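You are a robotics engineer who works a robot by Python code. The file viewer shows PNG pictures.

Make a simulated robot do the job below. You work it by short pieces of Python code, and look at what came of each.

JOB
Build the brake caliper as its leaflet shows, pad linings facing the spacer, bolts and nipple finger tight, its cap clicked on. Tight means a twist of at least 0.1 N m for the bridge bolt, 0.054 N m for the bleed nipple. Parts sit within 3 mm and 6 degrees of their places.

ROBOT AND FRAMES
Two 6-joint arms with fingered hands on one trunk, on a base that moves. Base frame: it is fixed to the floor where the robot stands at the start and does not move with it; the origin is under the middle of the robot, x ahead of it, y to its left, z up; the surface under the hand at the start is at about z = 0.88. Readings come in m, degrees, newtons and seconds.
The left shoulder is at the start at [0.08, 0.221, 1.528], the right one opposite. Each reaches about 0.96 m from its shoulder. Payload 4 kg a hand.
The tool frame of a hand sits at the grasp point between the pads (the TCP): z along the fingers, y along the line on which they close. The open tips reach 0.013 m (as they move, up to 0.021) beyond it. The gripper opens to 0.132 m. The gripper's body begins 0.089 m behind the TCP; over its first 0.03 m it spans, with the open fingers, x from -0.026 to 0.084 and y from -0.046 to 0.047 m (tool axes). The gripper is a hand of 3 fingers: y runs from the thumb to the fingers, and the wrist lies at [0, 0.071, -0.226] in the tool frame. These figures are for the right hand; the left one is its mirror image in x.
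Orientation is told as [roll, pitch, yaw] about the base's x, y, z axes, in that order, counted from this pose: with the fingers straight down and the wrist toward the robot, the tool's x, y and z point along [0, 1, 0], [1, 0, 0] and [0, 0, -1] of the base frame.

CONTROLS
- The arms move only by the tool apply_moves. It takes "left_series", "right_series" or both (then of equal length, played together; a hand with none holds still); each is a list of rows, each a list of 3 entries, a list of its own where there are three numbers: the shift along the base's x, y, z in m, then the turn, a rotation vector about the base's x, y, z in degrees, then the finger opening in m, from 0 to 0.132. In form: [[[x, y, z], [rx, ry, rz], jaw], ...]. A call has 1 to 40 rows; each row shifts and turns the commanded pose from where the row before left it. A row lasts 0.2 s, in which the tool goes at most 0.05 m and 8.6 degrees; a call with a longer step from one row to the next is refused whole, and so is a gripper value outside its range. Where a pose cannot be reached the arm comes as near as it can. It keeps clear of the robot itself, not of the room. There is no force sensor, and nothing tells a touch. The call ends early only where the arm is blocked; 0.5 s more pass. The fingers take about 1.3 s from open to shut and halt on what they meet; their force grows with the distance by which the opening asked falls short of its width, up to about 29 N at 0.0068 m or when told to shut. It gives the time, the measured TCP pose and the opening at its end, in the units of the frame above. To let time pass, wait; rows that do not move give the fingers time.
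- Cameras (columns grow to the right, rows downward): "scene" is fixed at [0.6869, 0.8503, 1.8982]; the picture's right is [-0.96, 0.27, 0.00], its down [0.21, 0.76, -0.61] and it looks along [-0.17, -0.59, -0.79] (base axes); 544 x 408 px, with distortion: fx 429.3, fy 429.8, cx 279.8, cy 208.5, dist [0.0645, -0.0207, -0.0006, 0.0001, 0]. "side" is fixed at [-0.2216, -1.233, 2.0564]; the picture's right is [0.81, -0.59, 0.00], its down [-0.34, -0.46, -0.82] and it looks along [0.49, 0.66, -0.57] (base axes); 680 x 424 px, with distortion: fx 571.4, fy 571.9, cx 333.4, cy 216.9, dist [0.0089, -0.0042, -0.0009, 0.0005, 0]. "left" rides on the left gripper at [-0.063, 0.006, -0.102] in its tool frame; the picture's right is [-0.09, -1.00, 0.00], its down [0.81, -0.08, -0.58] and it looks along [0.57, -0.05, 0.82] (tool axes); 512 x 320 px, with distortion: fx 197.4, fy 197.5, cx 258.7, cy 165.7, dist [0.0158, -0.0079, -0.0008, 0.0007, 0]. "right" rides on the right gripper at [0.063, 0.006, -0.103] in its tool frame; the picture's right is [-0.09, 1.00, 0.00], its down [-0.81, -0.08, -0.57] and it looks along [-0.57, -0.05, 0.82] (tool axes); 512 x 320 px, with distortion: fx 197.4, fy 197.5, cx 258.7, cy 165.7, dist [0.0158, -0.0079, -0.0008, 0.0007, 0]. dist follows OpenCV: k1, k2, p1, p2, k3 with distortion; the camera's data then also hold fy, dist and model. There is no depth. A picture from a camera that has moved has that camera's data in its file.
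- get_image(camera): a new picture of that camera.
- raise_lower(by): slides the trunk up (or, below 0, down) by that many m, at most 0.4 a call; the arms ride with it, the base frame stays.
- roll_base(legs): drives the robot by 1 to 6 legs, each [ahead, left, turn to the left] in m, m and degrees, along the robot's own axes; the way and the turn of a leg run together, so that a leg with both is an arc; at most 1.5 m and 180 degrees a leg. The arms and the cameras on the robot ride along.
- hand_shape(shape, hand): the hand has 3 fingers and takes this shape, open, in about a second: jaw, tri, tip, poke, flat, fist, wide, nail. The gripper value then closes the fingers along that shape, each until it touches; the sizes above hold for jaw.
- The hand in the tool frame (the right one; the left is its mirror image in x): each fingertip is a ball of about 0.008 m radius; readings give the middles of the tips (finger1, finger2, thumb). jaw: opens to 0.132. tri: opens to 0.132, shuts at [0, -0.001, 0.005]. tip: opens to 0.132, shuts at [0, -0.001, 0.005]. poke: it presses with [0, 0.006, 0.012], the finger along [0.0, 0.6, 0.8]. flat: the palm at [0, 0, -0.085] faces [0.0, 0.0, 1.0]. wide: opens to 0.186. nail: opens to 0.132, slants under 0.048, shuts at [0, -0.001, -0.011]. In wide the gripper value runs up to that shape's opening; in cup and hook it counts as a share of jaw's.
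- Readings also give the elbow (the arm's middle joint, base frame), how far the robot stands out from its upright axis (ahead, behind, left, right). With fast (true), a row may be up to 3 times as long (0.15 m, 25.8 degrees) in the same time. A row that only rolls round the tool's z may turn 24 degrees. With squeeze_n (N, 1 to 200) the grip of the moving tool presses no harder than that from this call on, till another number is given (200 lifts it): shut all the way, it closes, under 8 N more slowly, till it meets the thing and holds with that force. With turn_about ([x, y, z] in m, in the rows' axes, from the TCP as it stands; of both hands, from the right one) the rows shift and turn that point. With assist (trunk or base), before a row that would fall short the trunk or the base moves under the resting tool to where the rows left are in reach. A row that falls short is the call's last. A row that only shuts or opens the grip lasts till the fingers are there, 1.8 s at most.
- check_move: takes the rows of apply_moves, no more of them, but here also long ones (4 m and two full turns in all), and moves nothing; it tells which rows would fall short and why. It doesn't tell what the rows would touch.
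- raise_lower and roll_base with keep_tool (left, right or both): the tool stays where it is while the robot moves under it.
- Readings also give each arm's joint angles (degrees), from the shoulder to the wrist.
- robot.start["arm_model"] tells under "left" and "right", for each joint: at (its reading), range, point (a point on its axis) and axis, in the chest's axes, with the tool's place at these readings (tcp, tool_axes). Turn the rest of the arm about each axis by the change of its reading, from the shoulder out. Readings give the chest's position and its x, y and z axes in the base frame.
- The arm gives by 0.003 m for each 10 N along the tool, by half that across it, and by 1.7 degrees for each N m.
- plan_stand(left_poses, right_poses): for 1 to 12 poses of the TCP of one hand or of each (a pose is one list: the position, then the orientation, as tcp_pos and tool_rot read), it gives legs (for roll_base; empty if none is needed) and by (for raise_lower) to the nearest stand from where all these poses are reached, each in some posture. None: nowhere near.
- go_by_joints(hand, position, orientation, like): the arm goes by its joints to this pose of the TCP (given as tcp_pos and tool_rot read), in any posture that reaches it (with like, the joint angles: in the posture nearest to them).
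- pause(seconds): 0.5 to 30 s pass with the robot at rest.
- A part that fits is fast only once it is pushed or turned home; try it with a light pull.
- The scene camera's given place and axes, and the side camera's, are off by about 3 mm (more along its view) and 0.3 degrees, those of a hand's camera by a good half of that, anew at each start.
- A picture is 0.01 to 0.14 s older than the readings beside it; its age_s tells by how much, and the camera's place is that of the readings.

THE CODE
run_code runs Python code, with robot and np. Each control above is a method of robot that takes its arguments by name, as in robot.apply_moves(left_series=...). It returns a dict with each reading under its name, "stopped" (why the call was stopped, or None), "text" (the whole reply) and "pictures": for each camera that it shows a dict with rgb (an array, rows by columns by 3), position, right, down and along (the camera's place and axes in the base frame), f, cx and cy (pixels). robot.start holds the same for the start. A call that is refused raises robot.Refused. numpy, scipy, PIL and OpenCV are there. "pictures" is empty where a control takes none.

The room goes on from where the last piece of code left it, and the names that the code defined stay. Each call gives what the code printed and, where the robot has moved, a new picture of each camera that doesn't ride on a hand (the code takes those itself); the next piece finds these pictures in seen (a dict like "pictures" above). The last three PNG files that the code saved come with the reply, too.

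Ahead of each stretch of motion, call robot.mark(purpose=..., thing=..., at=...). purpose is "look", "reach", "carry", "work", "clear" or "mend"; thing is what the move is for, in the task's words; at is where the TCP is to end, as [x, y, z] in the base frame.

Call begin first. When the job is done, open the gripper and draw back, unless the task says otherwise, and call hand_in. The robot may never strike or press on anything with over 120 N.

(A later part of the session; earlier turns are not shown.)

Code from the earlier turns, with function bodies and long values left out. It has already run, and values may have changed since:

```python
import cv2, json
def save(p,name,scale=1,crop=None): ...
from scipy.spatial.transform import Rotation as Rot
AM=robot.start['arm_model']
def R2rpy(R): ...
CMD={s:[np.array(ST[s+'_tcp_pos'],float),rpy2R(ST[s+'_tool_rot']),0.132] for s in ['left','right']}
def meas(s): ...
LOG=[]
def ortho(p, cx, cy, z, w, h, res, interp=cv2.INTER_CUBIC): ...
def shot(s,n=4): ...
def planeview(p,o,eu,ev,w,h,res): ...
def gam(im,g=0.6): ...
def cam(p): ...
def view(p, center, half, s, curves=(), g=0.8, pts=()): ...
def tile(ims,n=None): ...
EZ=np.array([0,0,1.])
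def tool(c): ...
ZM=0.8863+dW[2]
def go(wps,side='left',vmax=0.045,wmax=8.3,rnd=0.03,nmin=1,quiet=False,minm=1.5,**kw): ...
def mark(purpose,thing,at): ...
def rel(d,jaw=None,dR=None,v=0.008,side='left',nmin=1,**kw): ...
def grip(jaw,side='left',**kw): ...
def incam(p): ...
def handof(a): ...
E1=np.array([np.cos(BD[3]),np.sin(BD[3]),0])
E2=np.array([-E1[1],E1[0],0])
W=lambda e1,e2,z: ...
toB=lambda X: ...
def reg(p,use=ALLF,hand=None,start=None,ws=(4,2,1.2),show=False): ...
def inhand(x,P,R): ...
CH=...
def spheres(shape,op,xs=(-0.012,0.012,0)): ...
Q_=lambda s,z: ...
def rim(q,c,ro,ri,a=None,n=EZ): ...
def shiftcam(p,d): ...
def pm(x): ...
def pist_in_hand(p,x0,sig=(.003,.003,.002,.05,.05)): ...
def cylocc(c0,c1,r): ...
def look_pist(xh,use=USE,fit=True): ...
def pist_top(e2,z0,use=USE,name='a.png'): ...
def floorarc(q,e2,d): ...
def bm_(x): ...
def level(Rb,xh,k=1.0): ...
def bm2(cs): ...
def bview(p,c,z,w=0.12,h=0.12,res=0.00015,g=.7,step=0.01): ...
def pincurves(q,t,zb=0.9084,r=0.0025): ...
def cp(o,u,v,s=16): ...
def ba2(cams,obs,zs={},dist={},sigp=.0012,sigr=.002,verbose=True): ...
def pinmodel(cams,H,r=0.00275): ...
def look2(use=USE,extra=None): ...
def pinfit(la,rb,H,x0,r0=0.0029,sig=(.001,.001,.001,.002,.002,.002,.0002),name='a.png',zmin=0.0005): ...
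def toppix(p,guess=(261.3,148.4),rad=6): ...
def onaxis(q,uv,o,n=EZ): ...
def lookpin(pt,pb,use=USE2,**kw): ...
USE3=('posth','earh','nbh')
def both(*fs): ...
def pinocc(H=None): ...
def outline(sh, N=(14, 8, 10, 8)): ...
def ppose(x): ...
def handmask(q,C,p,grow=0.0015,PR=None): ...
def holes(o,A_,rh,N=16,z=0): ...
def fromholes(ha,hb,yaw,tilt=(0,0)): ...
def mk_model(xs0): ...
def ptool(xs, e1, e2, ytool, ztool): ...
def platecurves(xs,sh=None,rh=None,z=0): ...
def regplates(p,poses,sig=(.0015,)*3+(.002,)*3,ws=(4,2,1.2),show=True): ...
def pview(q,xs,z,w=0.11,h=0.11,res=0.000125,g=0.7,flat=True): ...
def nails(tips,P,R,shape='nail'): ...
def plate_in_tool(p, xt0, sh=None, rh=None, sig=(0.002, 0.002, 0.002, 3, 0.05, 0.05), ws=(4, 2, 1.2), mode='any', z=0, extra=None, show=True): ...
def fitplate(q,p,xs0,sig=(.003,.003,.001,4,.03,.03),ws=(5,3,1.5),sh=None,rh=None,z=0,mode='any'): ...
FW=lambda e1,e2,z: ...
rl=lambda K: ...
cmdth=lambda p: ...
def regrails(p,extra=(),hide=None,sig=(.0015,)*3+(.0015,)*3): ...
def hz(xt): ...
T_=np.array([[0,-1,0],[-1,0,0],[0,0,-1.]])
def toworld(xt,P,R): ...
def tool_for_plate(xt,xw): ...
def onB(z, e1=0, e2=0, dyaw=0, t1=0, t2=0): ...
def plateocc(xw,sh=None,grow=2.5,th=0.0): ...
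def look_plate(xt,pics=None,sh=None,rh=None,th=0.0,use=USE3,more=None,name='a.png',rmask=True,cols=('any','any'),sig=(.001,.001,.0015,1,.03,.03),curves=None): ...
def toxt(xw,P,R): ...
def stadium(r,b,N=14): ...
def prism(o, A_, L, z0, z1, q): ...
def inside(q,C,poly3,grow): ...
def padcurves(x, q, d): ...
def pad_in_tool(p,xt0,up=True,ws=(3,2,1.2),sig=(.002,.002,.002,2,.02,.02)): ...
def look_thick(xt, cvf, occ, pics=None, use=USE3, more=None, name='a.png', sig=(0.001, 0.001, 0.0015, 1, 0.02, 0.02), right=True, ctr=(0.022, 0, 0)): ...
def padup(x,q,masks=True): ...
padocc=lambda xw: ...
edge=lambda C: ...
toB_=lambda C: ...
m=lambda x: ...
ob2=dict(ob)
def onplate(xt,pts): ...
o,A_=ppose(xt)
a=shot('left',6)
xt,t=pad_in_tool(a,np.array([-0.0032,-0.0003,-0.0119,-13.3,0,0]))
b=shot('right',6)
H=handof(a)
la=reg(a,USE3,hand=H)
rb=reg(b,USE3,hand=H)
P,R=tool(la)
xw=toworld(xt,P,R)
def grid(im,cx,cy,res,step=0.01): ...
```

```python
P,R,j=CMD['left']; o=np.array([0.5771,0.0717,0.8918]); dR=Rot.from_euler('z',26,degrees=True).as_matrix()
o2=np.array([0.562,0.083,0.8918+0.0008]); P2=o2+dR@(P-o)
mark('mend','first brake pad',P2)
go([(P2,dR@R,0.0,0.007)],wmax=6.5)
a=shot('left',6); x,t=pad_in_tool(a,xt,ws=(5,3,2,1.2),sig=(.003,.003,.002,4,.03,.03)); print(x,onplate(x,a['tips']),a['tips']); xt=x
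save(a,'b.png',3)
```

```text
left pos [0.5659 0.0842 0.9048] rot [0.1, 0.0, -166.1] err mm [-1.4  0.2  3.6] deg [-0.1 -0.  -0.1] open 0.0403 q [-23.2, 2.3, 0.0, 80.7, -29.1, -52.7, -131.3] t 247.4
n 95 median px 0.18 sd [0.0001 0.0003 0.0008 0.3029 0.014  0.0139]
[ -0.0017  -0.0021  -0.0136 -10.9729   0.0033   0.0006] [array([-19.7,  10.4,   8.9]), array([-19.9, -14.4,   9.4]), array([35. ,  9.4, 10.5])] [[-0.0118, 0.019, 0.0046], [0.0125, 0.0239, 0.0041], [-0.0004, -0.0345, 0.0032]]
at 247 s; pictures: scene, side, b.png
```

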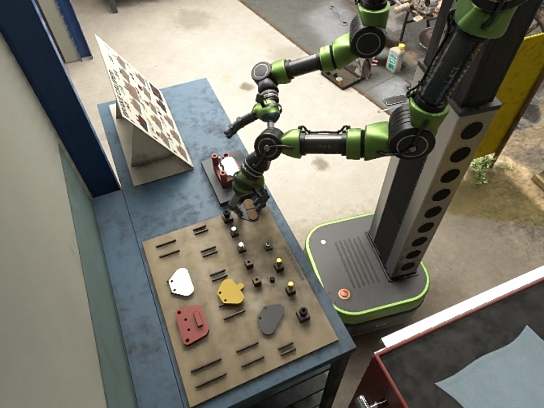

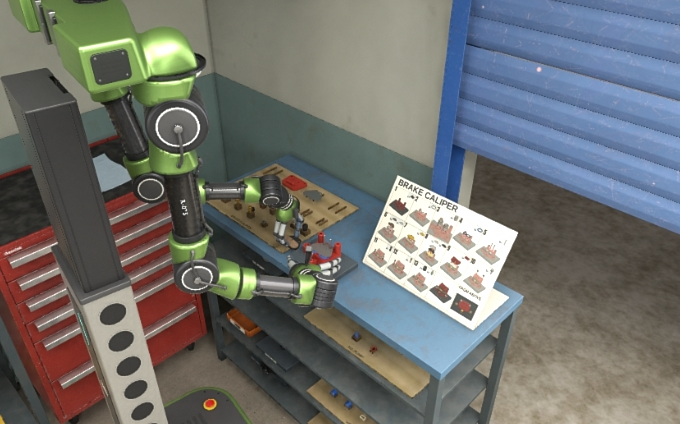

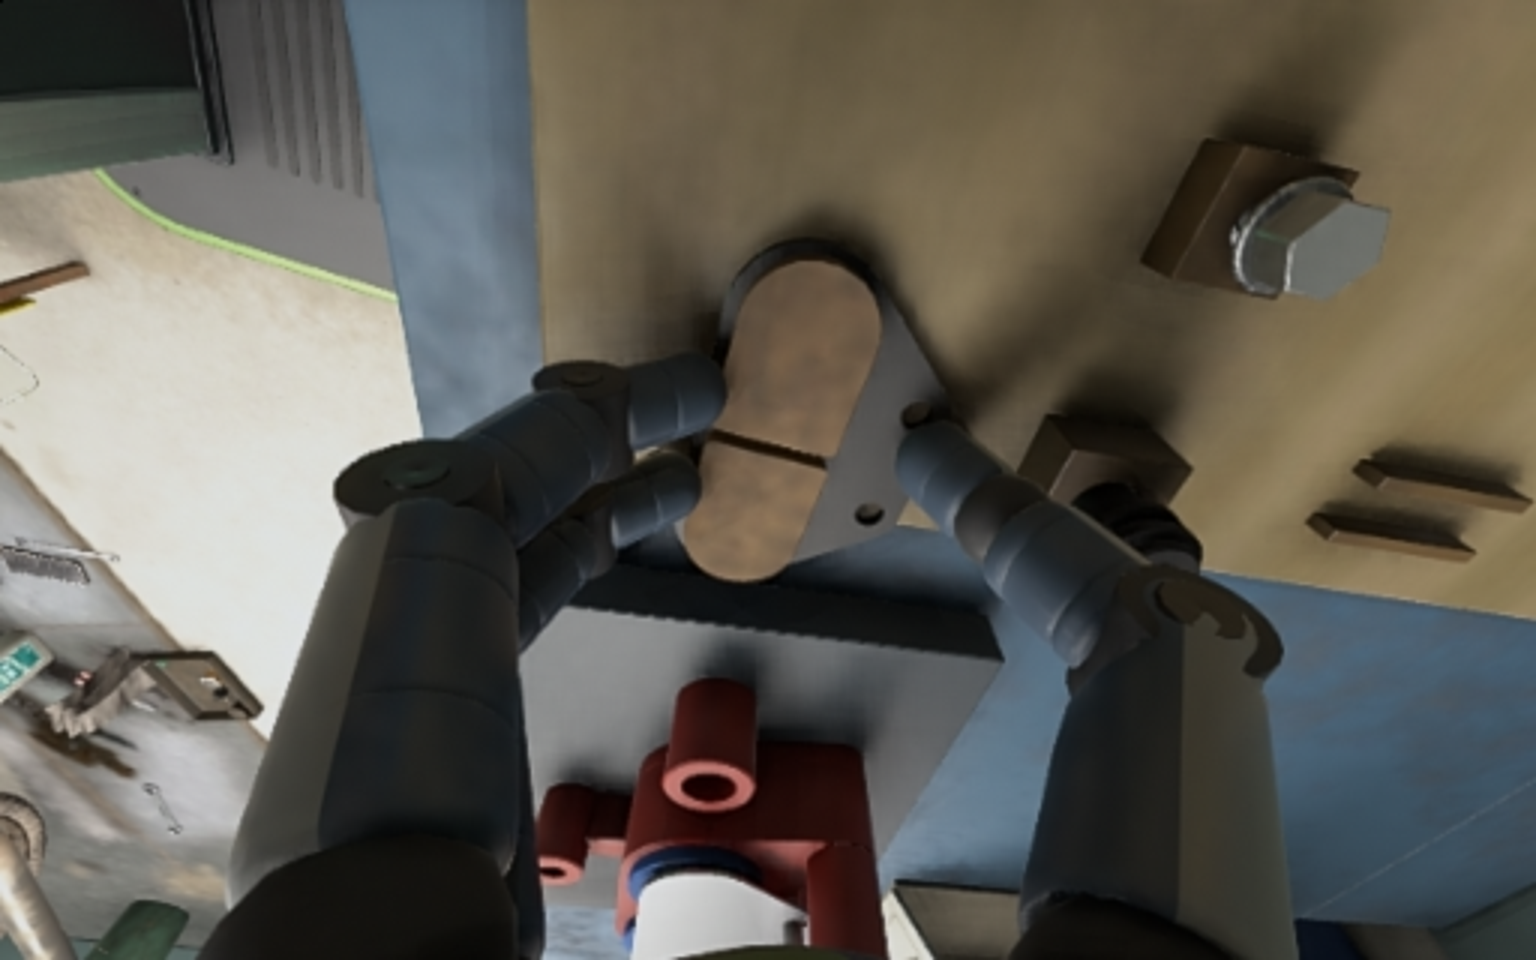

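```python
for p in LOG[-45:]:
    if p['side']=='left': print(p['i'],p['tcp'][0].round(4),np.round(R2rpy(p['tcp'][1]),1),p['shape'],p['open'],np.round(np.array(p['tips'])*1e3,1).tolist())
for k,v in CH.items(): print(k,v[0],(v[1]*1e3).round(1).tolist(),(v[2]*1e3).round(1).tolist())
```

```text
127 [0.7586 0.1375 0.9417] [  -7.1   -5.8 -107.6] nail 0.1306 [[-11.8, 74.1, 5.3], [11.8, 73.3, 5.9], [-0.6, -75.1, 4.5]]
129 [0.7518 0.1402 0.8972] [  -7.4   -5.9 -108. ] nail 0.0414 [[-12.3, 30.1, -9.8], [11.6, 30.6, -10.7], [-0.5, -30.7, -10.5]]
130 [0.75   0.1383 0.8906] [  -7.2   -5.9 -108. ] nail 0.0465 [[-12.5, 31.6, -11.1], [12.4, 30.9, -11.2], [0.1, -32.4, -12.0]]
131 [0.7505 0.1384 0.8907] [  -7.2   -5.9 -108. ] nail 0.0396 [[-11.8, 28.4, -10.3], [11.8, 26.9, -11.3], [-1.0, -28.5, -12.3]]
132 [0.7506 0.1375 0.9073] [  -7.4   -6.1 -108. ] nail 0.0274 [[-12.6, 22.1, -10.5], [12.3, 22.0, -10.7], [0.6, -22.7, -12.6]]
133 [0.7506 0.1375 0.9073] [  -7.4   -6.1 -108. ] nail 0.0274 [[-12.6, 22.1, -10.5], [12.3, 22.0, -10.7], [0.6, -22.7, -12.6]]
134 [0.739  0.0643 0.9371] [  0.   -5.  -97.8] jaw 0.1316 [[-12.1, 74.0, 4.8], [12.0, 74.4, 5.1], [-0.7, -73.1, 5.5]]
135 [0.7277 0.055  0.9141] [ -0.1  -4.8 -97.8] jaw 0.1312 [[-12.1, 74.0, 4.8], [12.0, 74.4, 5.1], [-0.2, -76.0, 4.3]]
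136 [0.7071 0.0335 0.9148] [ -0.1  -4.8 -97.8] jaw 0.1309 [[-12.1, 74.0, 4.8], [12.0, 74.4, 5.1], [0.1, -75.0, 3.5]]
137 [0.7325 0.1232 0.9073] [  -0.1    0.1 -104.6] jaw 0.0657 [[-11.4, 40.8, 5.3], [11.5, 41.1, 5.6], [0.1, -42.1, 4.2]]
138 [0.7303 0.1205 0.9011] [  -0.1    0.1 -104.6] jaw 0.0653 [[-11.4, 40.8, 5.3], [11.5, 41.1, 5.6], [0.1, -42.1, 4.2]]
139 [0.73   0.1207 0.9011] [   0.     0.1 -104.6] jaw 0.0518 [[-12.0, 33.4, 5.2], [11.9, 34.9, 5.6], [-0.1, -34.5, 3.8]]
140 [0.7305 0.1201 0.9067] [  -0.1    0.1 -104.6] jaw 0.0409 [[-11.4, 28.2, 4.7], [11.5, 28.9, 5.3], [0.2, -28.8, 3.4]]
141 [0.7305 0.1201 0.9067] [  -0.1    0.1 -104.6] jaw 0.0409 [[-11.4, 28.2, 4.7], [11.5, 28.9, 5.3], [0.2, -28.8, 3.4]]
143 [0.7299 0.116  0.9108] [  -0.1    0.1 -104.6] jaw 0.0405 [[-12.1, 29.4, 5.7], [11.5, 28.9, 5.3], [-0.3, -28.1, 3.6]]
144 [0.73   0.1159 0.9109] [  -0.1    0.1 -104.6] jaw 0.0405 [[-12.1, 29.4, 5.7], [11.5, 28.9, 5.3], [-0.3, -28.1, 3.6]]
145 [ 0.5923 -0.0656  0.9898] [  -1.6    9.9 -171.4] jaw 0.0402 [[-12.1, 29.4, 5.7], [11.5, 28.9, 5.3], [-0.3, -28.1, 3.6]]
147 [ 0.5939 -0.065   0.9835] [  -1.6    9.8 -171.4] jaw 0.0402 [[-12.1, 29.4, 5.7], [11.5, 28.9, 5.3], [-0.3, -28.1, 3.6]]
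149 [ 0.5927 -0.0652  0.9794] [  -1.6    9.9 -171.4] jaw 0.0402 [[-12.1, 29.4, 5.7], [11.5, 28.9, 5.3], [-0.3, -28.1, 3.6]]
151 [ 0.5941 -0.0658  0.9506] [  -1.5   10.2 -171.2] jaw 0.0402 [[-12.1, 29.4, 5.7], [11.5, 28.9, 5.3], [-0.3, -28.1, 3.6]]
153 [ 0.5932 -0.0656  0.998 ] [  -1.5   10.2 -171.3] jaw 0.0615 [[-12.8, 39.2, 5.0], [11.4, 38.7, 5.4], [-0.6, -39.2, 3.7]]
155 [0.5598 0.1341 0.94  ] [   0.2   -0.2 -151.9] jaw 0.0989 [[-11.9, 57.7, 4.9], [11.6, 57.5, 5.7], [0.4, -59.2, 4.1]]
157 [0.5597 0.1336 0.9052] [   0.2   -0.2 -151.9] jaw 0.0853 [[-12.1, 51.4, 4.8], [12.4, 51.3, 5.9], [-0.2, -52.5, 4.2]]
158 [0.561  0.1331 0.903 ] [   0.3   -0.4 -151.9] jaw 0.0707 [[-12.0, 46.1, 4.6], [11.6, 43.8, 4.6], [0.1, -42.9, 3.9]]
159 [0.5593 0.1341 0.9097] [   0.2   -0.4 -151.9] jaw 0.0706 [[-12.0, 46.1, 4.6], [11.6, 43.8, 4.6], [0.1, -42.9, 3.9]]
160 [ 0.5897 -0.0613  0.9944] [  0.9  -0.1 -81.4] jaw 0.0033 [[-11.6, 14.6, 5.5], [12.3, 11.4, 5.9], [-0.1, -9.2, 4.9]]
162 [ 0.5897 -0.0613  0.9944] [  0.9  -0.1 -81.4] jaw 0.0033 [[-11.6, 14.6, 5.5], [12.3, 11.4, 5.9], [-0.1, -9.2, 4.9]]
164 [0.5813 0.0704 0.9157] [  0.   -0.3 168.3] jaw 0.06 [[-11.8, 38.1, 4.5], [11.6, 38.3, 5.2], [0.2, -39.0, 4.3]]
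165 [0.5813 0.0704 0.9157] [  0.   -0.3 168.3] jaw 0.06 [[-11.8, 38.1, 4.5], [11.6, 38.3, 5.2], [0.2, -39.0, 4.3]]
167 [0.5807 0.0705 0.9021] [  0.   -0.3 168.4] jaw 0.06 [[-11.8, 38.1, 4.5], [11.6, 38.3, 5.2], [0.2, -39.0, 4.3]]
168 [0.5805 0.0705 0.9026] [  0.   -0.2 168.4] jaw 0.0426 [[-11.5, 22.1, 4.7], [11.9, 26.6, 4.6], [-0.5, -35.0, 4.1]]
170 [0.5659 0.0842 0.9048] [   0.1    0.  -166.1] jaw 0.0403 [[-11.8, 19.0, 4.6], [12.5, 23.9, 4.1], [-0.4, -34.5, 3.2]]
nail 0.0445 [[[3.5, -10.8], [23.3, -20.5], [39.5, -50.3], [22.0, -90.0]], [[-8.4, -13.0], [-25.0, -24.0], [-49.0, -47.0], [-24.0, -90.0]]] [[[30.6, -10.7], [47.4, -25.1], [54.4, -57.6], [22.0, -90.0]], [[-31.3, -11.0], [-43.0, -27.6], [-57.0, -56.7], [-24.0, -90.0]]]
jaw 0.132 [[[8.0, 5.0], [17.0, -16.0], [36.0, -48.0], [22.0, -90.0]], [[-9.0, 4.0], [-18.0, -15.0], [-40.0, -47.0], [-24.0, -90.0]]] [[[74.0, 5.0], [67.0, -20.0], [52.0, -56.0], [22.0, -90.0]], [[-75.0, 4.0], [-71.0, -12.0], [-54.0, -52.0], [-24.0, -90.0]]]
at 247 s; pictures: none, as the robot has not moved
```

```python
ims=[]
for i in (157,158,159):
    p=LOG[i]; best=None
    for yaw in (-90,90):
      for z in (-0.012,-0.015):
        for dx in (-0.002,0.002):
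          for dy in (-0.003,0.003):
            import io,contextlib
            buf=io.StringIO()
            with contextlib.redirect_stdout(buf):
                try: x,t=pad_in_tool(p,np.array([dx,dy,z,yaw,0,0]),ws=(8,5,3,2,1.2),sig=(.004,.004,.003,5,.03,.03))
                except Exception as e: continue
            w=buf.getvalue().split(); n=int(w[1]); md=float(w[4]); sc=n*(0.5-md)
            if best is None or sc>best[0]: best=(sc,x,t,n,md)
    print(i,best[1],best[3:],onplate(best[1],p['tips']))
    ims.append(view(best[2],T_@best[1][:3],(110,55),6,[best[2]['feat']]))
save(tile(ims,1),'a.png')
```

```text
157 [ -0.001    0.0002  -0.0139 -90.0581  -0.0024  -0.0056] (131, 0.09) [array([-11.9, -50.4,   9.2]), array([ 12.6, -50.3,   8.2]), array([-0.1, 53.5,  9.6])]
158 [ -0.0028   0.0006  -0.011  -90.0026  -0.0037  -0.0046] (113, 0.08) [array([-11.5, -43.3,   6.5]), array([ 12.1, -41. ,   6.6]), array([ 0.6, 45.7,  7. ])]
159 [ -0.0027   0.0008  -0.0115 -90.134   -0.0028  -0.0208] (102, 0.09) [array([-11.2, -43.4,   6.8]), array([ 12.4, -41.1,   7.3]), array([ 0.7, 45.6,  7.5])]
at 247 s; pictures: a.png
```

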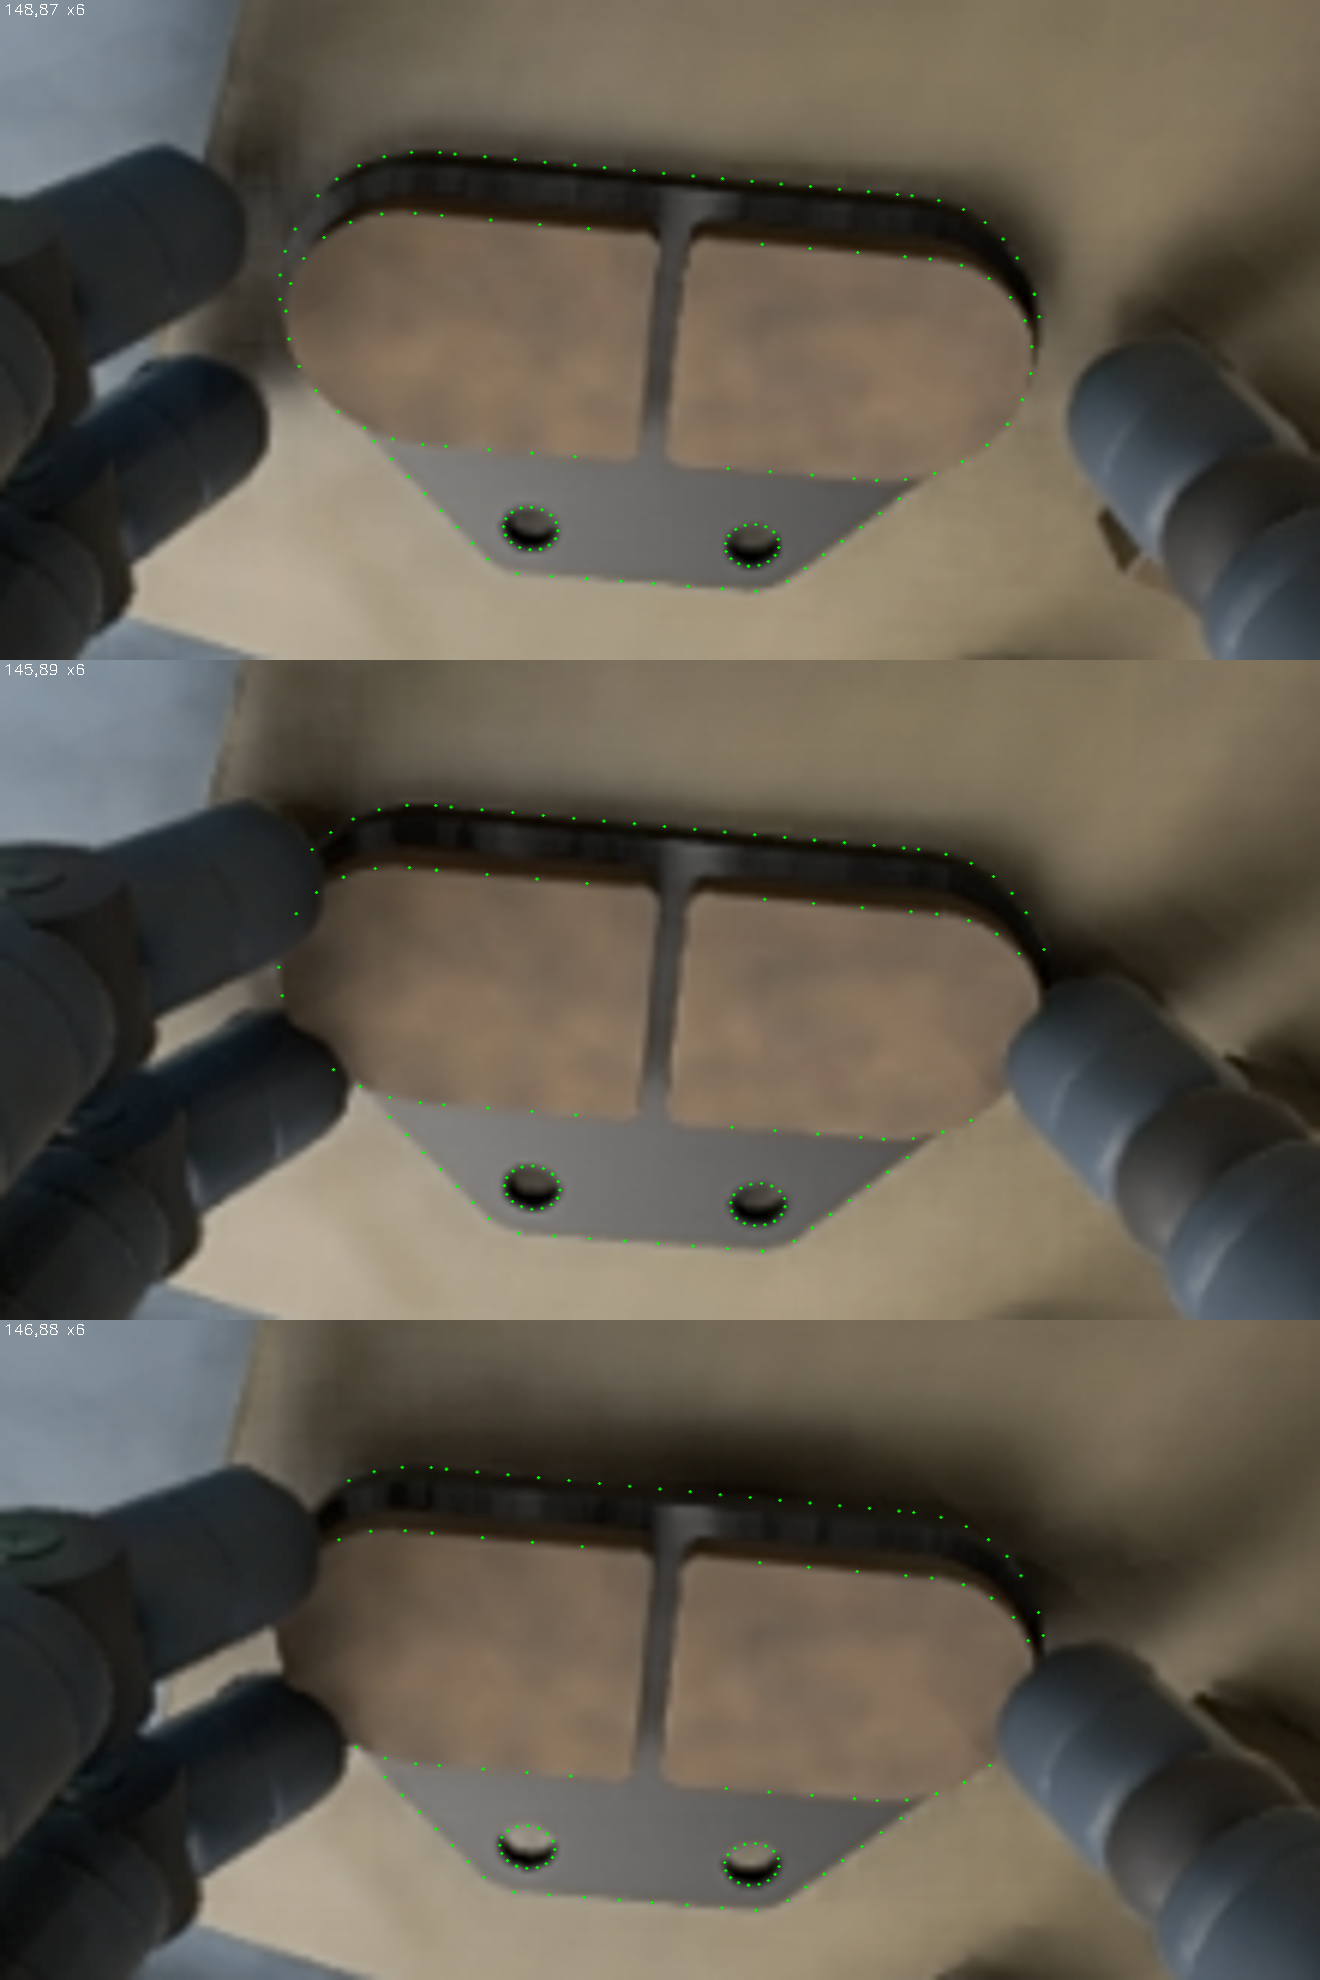

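```python
b=shot('right',6); H=handof(a); la=reg(a,USE3,hand=H); P,R=tool(la); xw=toworld(xt,P,R); print('xw',xw,toB(xw[:3]),P,meas('left')[0])
xw[2]=0.8912; xw[4:]=0
Pg,Rg=ptool(xw,0.008,0,0,0.0123)
o,A_=ppose(xw); Rg=Rot.from_rotvec(-0.9*A_[:,1],degrees=True).as_matrix()@Rg   # fingers a little lower than the thumb
print(Pg,R2rpy(Rg),[((Pg+Rg@np.array(t_)-o)@A_*1e3).round(1) for t_ in ([-.012,.029,.0048],[.012,.029,.0048],[0,-.028,.0039])])
d=CMD['left'][0]-P; print('cmd-true',d)
```

```text
xw [0.5648 0.0826 0.891  2.7216 0.0054 0.0046] [-0.0015  0.148  -0.0386] [0.566  0.0851 0.9046] [0.5659 0.0842 0.9048]
[0.5728 0.083  0.9035] [   0.        0.9    -177.2784] [array([-20.9,  12. ,   7. ]), array([-20.9, -12. ,   7. ]), array([36.1, -0. ,  8.8])]
cmd-true [ 0.0013 -0.0011 -0.0034]
at 247 s; pictures: none, as the robot has not moved
```

```python
xp1=xw.copy()
mark('mend','first brake pad',Pg)
grip(0.056)
go([(Pg+[0.0013,-0.0009,-0.0017],Rg,0.056,0.004)],wmax=5)
a=shot('left',6); P,R=tool(cam(a)); xt,t=pad_in_tool(a,toxt(xp1,P,R),ws=(5,3,2,1.2)); print(xt,onplate(xt,a['tips']),a['tips'])
save(view(t,T_@xt[:3],(90,65),8,[t['feat']]),'a.png')
```

```text
opening 0.0585 [[-0.0117, 0.0368, 0.0054], [0.0119, 0.0368, 0.0051], [0.0004, -0.0397, 0.0048]] [0.5664, 0.0849, 0.9034] t 248.7
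left pos [0.5712 0.0839 0.9026] rot [0.1, 0.6, -176.9] err mm [-2.9  1.8  0.8] deg [-0.1  0.3  0.4] open 0.0559 q [-21.5, 1.8, 0.0, 80.9, -21.8, -46.6, -145.4] t 250.1
n 124 median px 0.20 sd [0.0001 0.0002 0.0005 0.2511 0.0123 0.0114]
[-0.0069 -0.0008 -0.0124  0.2628  0.0113  0.0036] [array([-29.9,  12.6,   6.7]), array([-30. , -11. ,   6.9]), array([43.7,  0. ,  8.3])] [[-0.0117, 0.0368, 0.0054], [0.0119, 0.0368, 0.0051], [0.0005, -0.0369, 0.0046]]
at 250 s; pictures: scene, side, a.png
```

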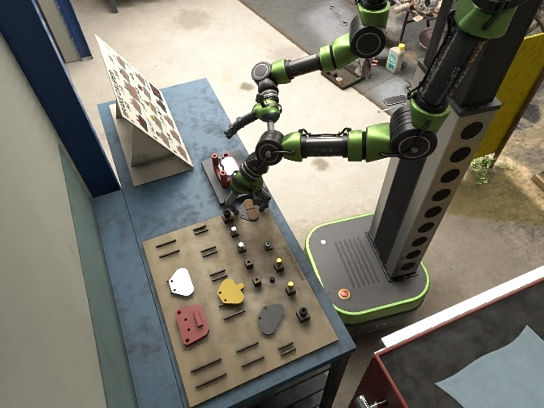

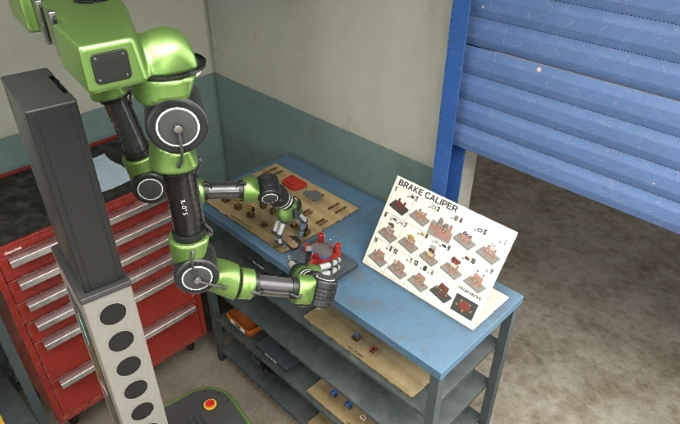

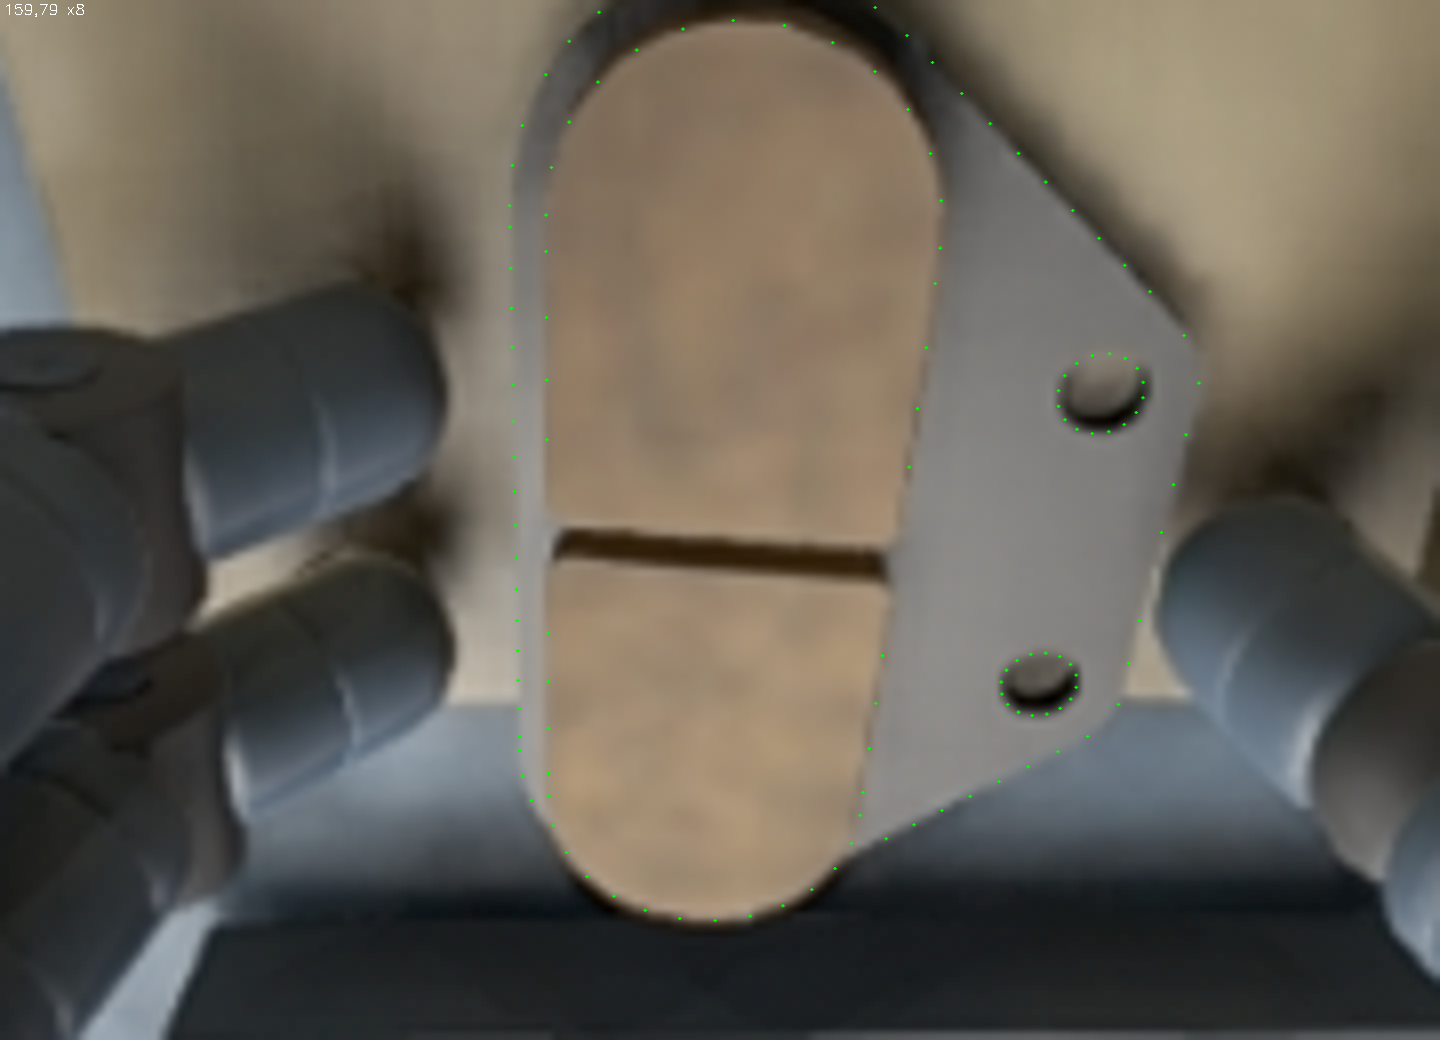

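```python
grip(0.0,squeeze_n=6)
a=shot('left',6); xt,t=pad_in_tool(a,xt,ws=(5,3,2,1.2)); print(xt,onplate(xt,a['tips']),a['tips'])
save(view(t,T_@xt[:3],(90,65),8,[t['feat']]),'a.png')
H=handof(a); la=reg(a,USE3,hand=H); P,R=tool(la); xw=toworld(xt,P,R); print('xw',xw,toB(xw[:3]),P,meas('left')[0])
# base plate edge in the body frame
im=gam(planeview(la,W(0,0.11,0)*[1,1,0]+[0,0,0.898],-E2,E1,0.1,0.12,0.000125),0.7); ny,nx=im.shape[:2]; im=np.ascontiguousarray(im)
for k in range(-4,5): cv2.line(im,(int(nx/2+k*80),0),(int(nx/2+k*80),ny),(255,0,0) if k==0 else (0,255,255),1)
save(im,'b.png')
```

```text
opening 0.0382 [[-0.0122, 0.0271, 0.0047], [0.012, 0.0268, 0.0046], [0.0, -0.0265, 0.0036]] [0.5728, 0.0823, 0.9046] t 251.6
n 89 median px 0.21 sd [0.0001 0.0003 0.0007 0.2958 0.0144 0.0128]
[-0.0072 -0.0004 -0.0132  0.1377  0.0176  0.0042] [array([-20. ,  12.6,   8.2]), array([-19.8, -11.6,   8.2]), array([33.5,  0.3, 10.2])] [[-0.0122, 0.0271, 0.0047], [0.012, 0.0268, 0.0046], [0.0, -0.0265, 0.0036]]
xw [0.5645 0.0815 0.8902 3.0763 0.0016 0.0128] [-0.002   0.147  -0.0394] [0.5714 0.0824 0.9034] [0.5728 0.0823 0.9046]
at 252 s; pictures: scene, side, a.png, b.png
```

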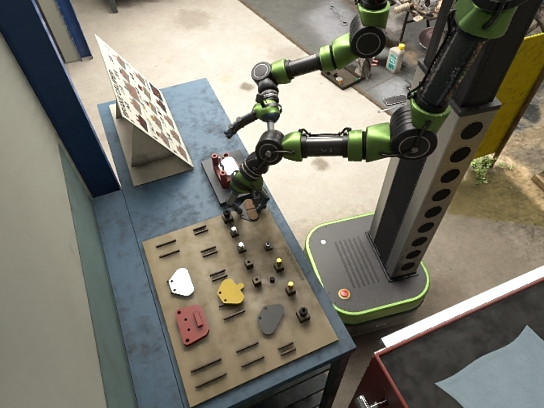

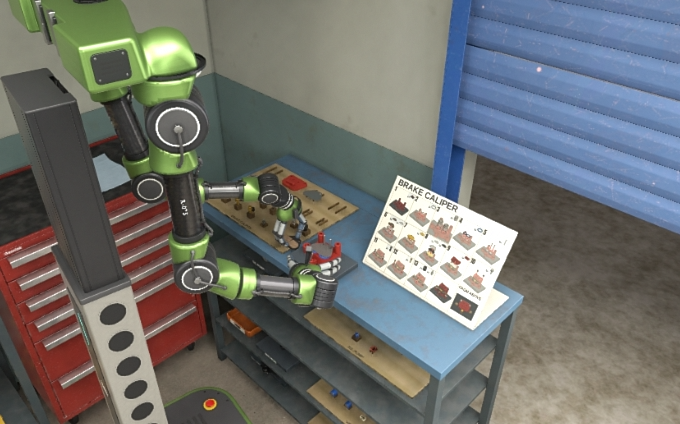

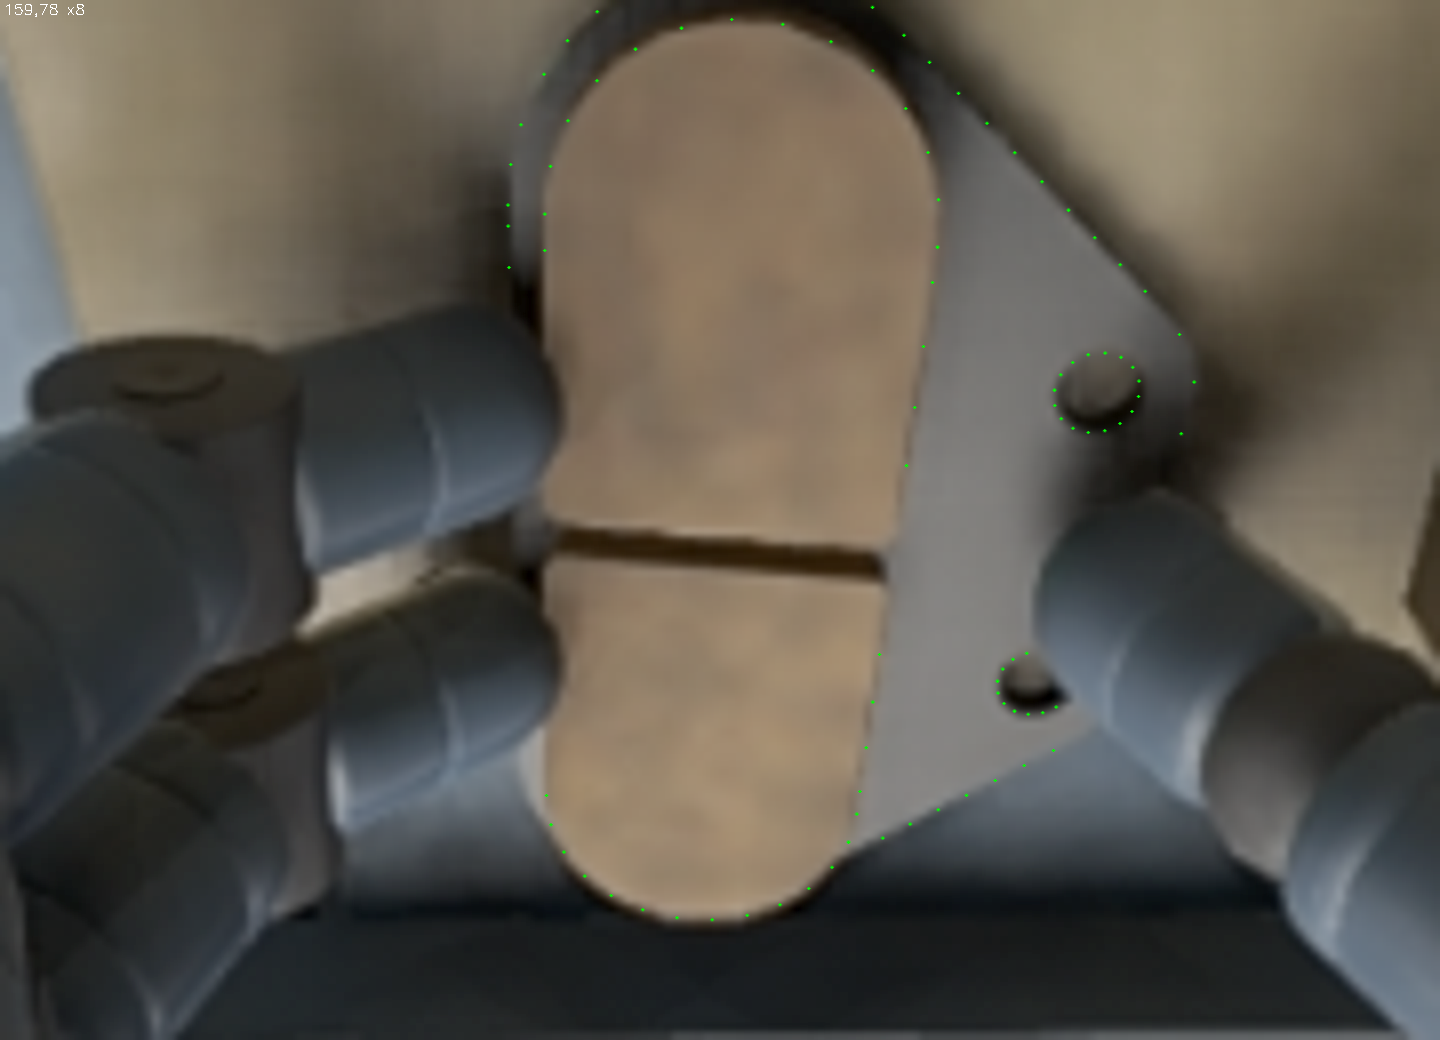

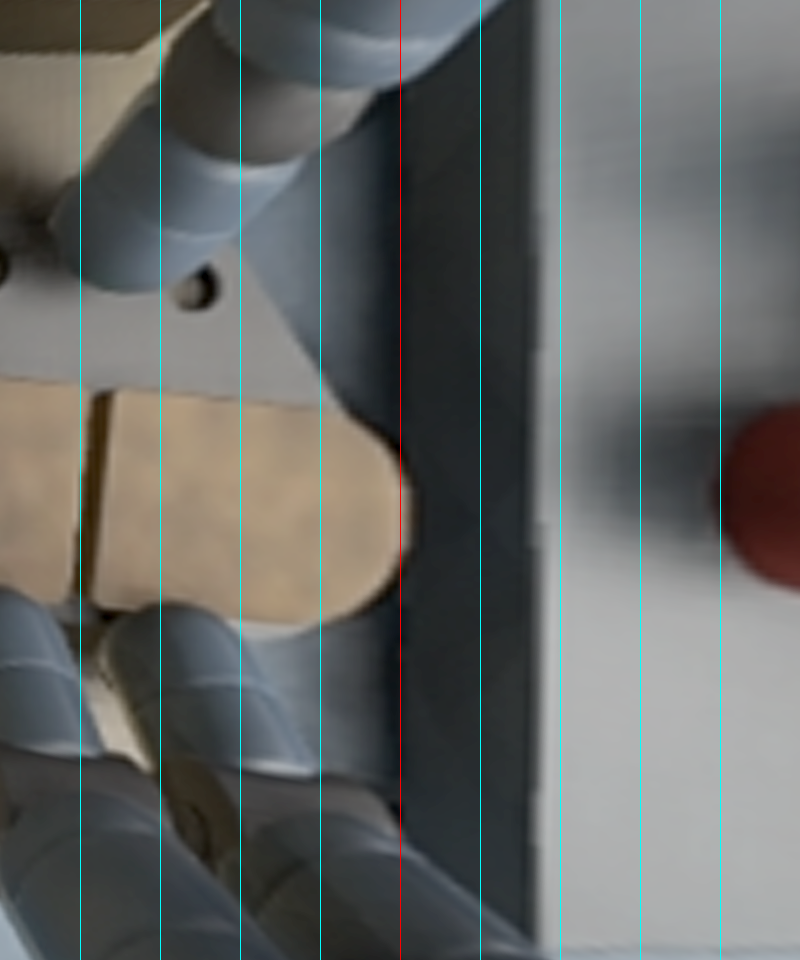

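```python
rel([0,0,-0.0015])
P,R,j=CMD['left']; P=P+[0,0,0.0015]; o=np.array([0.5645,0.0815,0.8912]); 
def hop(de2,dz,roll,dyaw):
    dR=Rot.from_rotvec(-roll*E1,degrees=True).as_matrix()@Rot.from_euler('z',dyaw,degrees=True).as_matrix()
    return o+E2*de2+EZ*dz+dR@(P-o),dR@R
w1=hop(-0.003,0.009,11,2); w2=hop(-0.029,0.009,10.5,5.3); w3=hop(-0.029,0.0062,9,5.3)
print('near end rises?',(Rot.from_rotvec(-11*E1,degrees=True).as_matrix()@(-E2*0.042))[2])
mark('mend','first brake pad',w3[0])
go([(*w1,0.0,0.006),(*w2,0.0,0.009),(*w3,0.0,0.004)],wmax=5,rnd=0.004)
a=shot('left',6); x,t=pad_in_tool(a,xt,ws=(8,5,3,2,1.2),sig=(.003,.003,.004,4,.08,.08)); print(x,onplate(x,a['tips']),a['tips'])
save(view(t,T_@xt[:3],(90,65),8,[t['feat']]),'a.png'); b=shot('right',6); save(view(b,(175,100),(70,50),10),'b.png')
```

```text
left pos [0.573  0.0822 0.9047] rot [0.1, 0.9, -177.1] err mm [-1.1  0.1  4.4] deg [-0.1 -0.   0.2] open 0.0378 q [-21.6, 1.8, 0.0, 81.0, -21.8, -46.6, -145.4] t 252.0
near end rises? 0.008013977805814884
left pos [0.5753 0.056  0.9114] rot [9.3, 0.7, -171.6] err mm [-2.7  0.1  3.5] deg [-0.3  0.2  0.2] open 0.0225 q [-21.4, 1.5, 0.0, 82.2, -17.8, -45.0, -138.6] t 254.2
n 22 median px 0.25 sd [0.0003 0.0011 0.0019 1.1466 0.04   0.0332]
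[-0.0079  0.001  -0.0136  0.0129  0.0855 -0.1157] [array([-8.9, 12.1,  7.9]), array([ -8.1, -11.3,  10.6]), array([22.8,  0.5, 13.5])] [[-0.0121, 0.016, 0.0036], [0.0115, 0.0152, 0.0037], [0.0001, -0.016, 0.0021]]
at 256 s; pictures: scene, side, a.png, b.png
```

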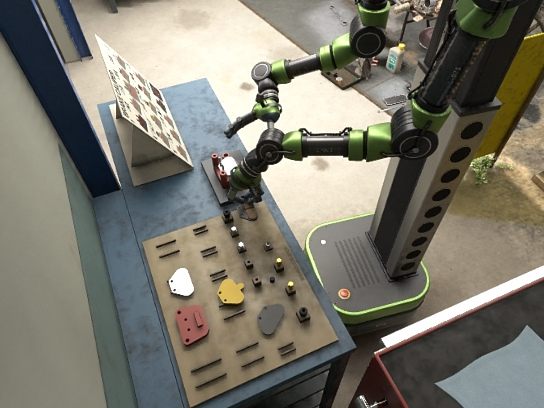

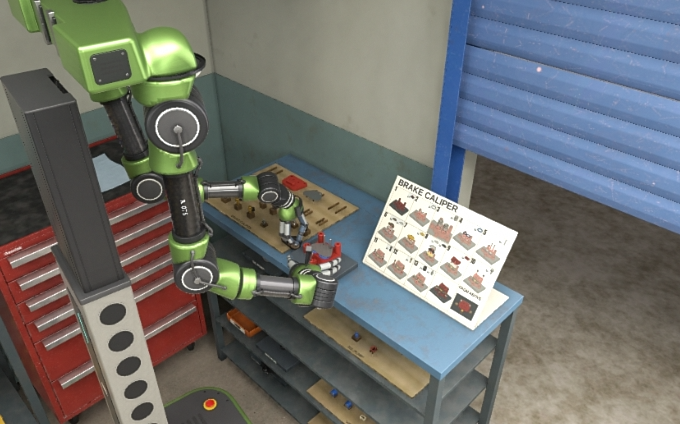

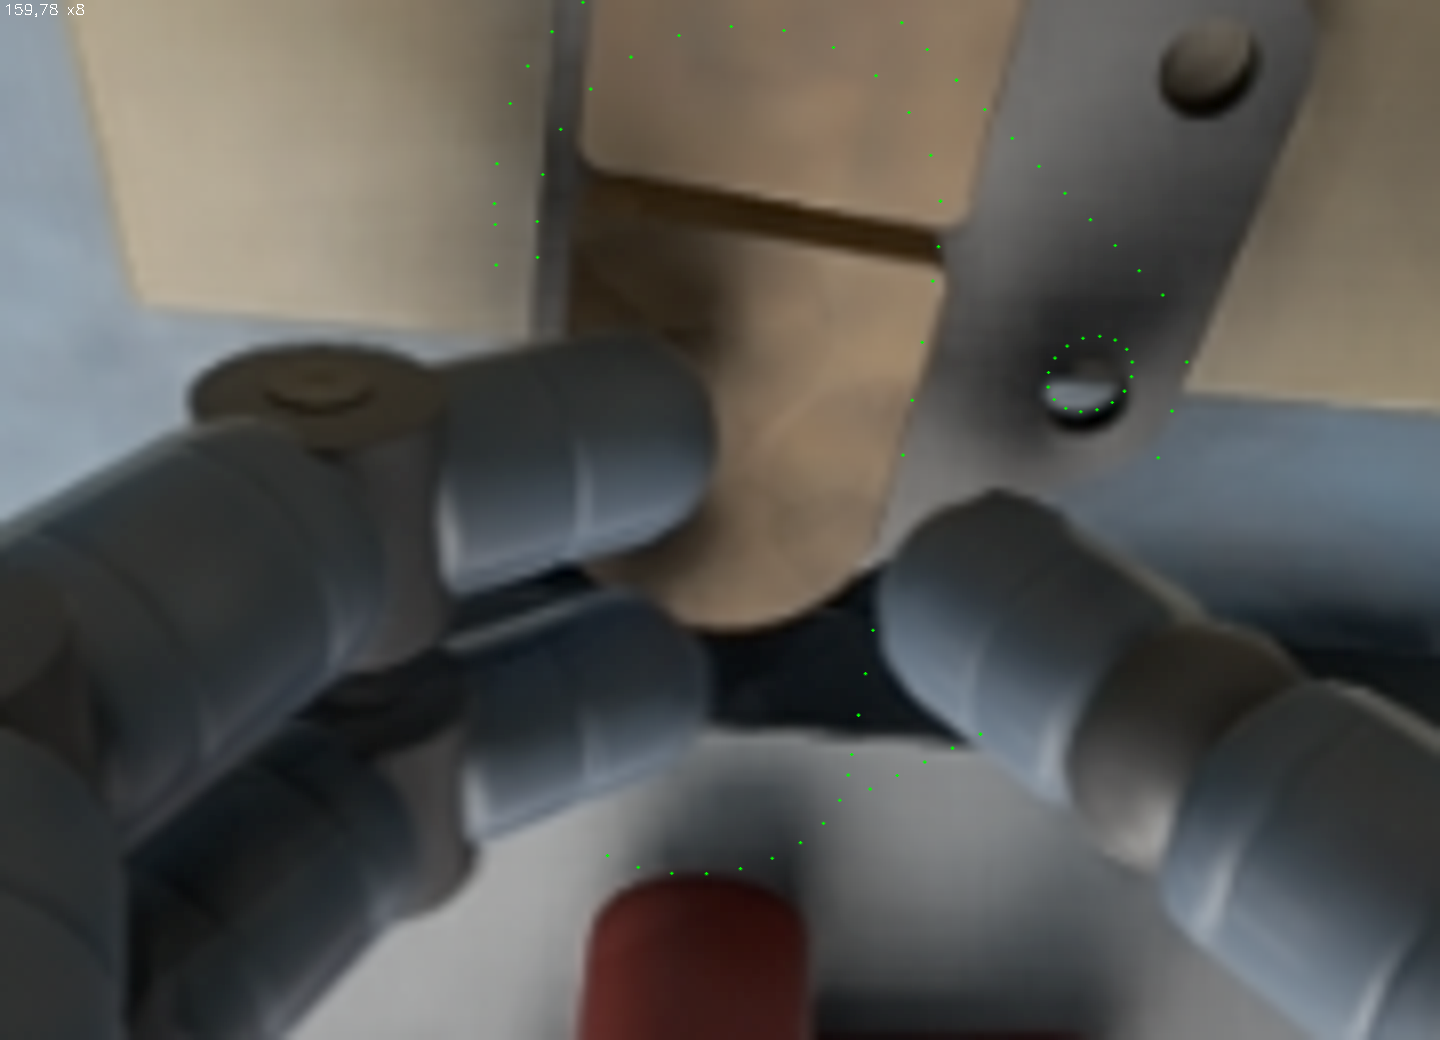

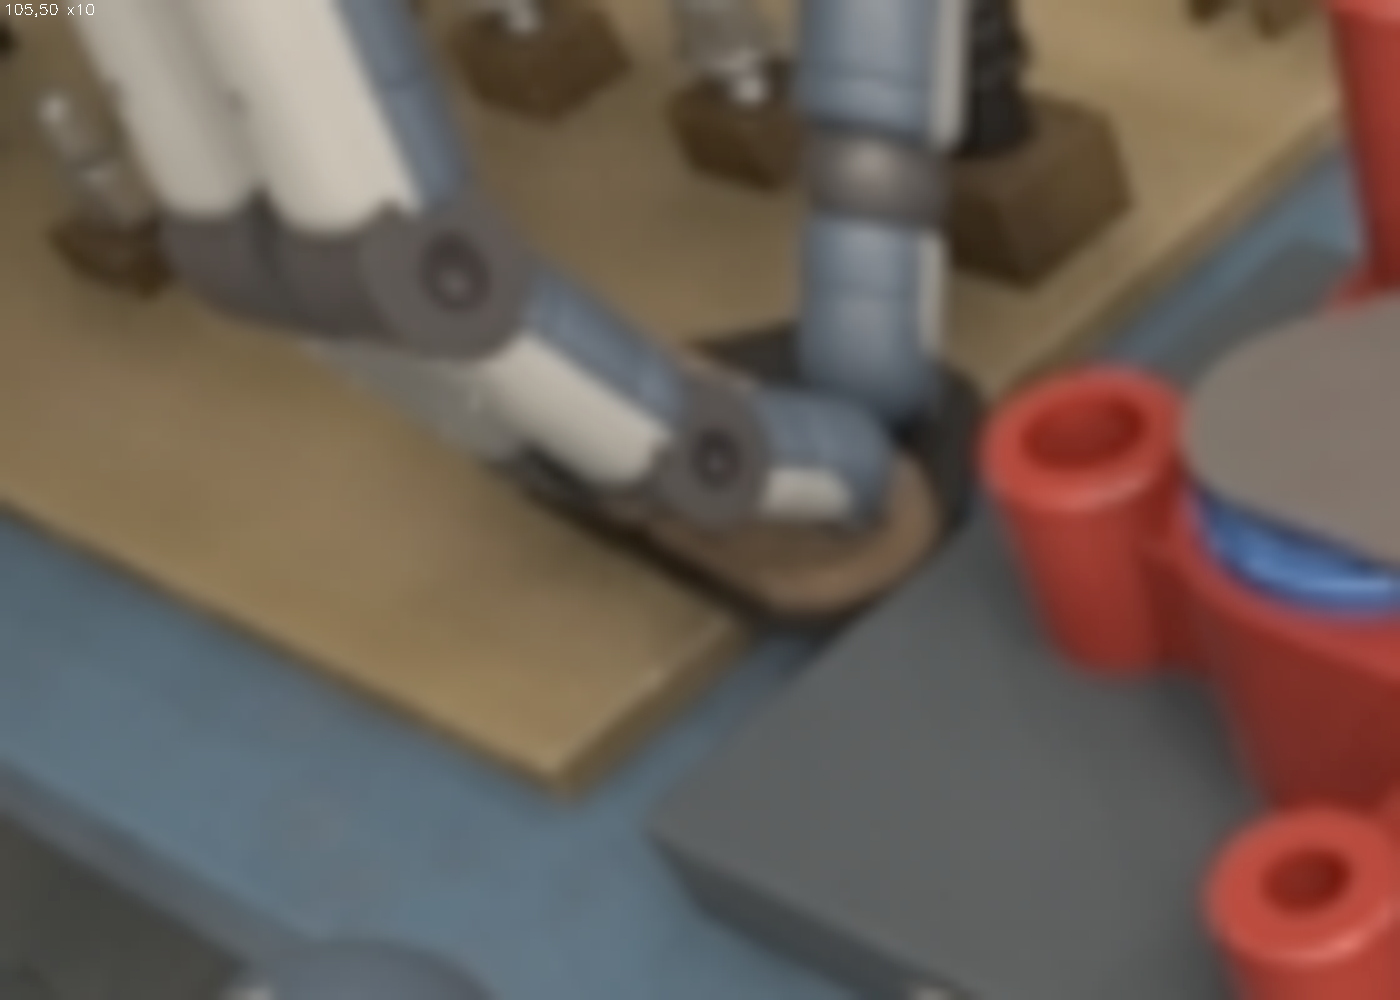

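```python
ims=[]
for i in (129,130,131,132):
    p=LOG[i]; t=incam(p); tips=[T_@np.array(v) for v in p['tips']]
    ims.append(view(t,(250,135),(95,45),5,[np.array(tips)],g=0.6))
save(tile(ims,2),'a.png')
b=shot('right',16); save(view(b,(185,90),(40,30),20,g=0.8),'b.png')
a=shot('left',16); t=incam(a); save(view(t,(255,150),(60,40),14,[np.array([T_@np.array(v) for v in a['tips']])],g=0.55),'c.png')
print(a['tips'],a['open'])
```

```text
[[-0.0121, 0.016, 0.0036], [0.0115, 0.0152, 0.0037], [0.0001, -0.016, 0.0021]] 0.0225
at 257 s; pictures: a.png, b.png, c.png
```

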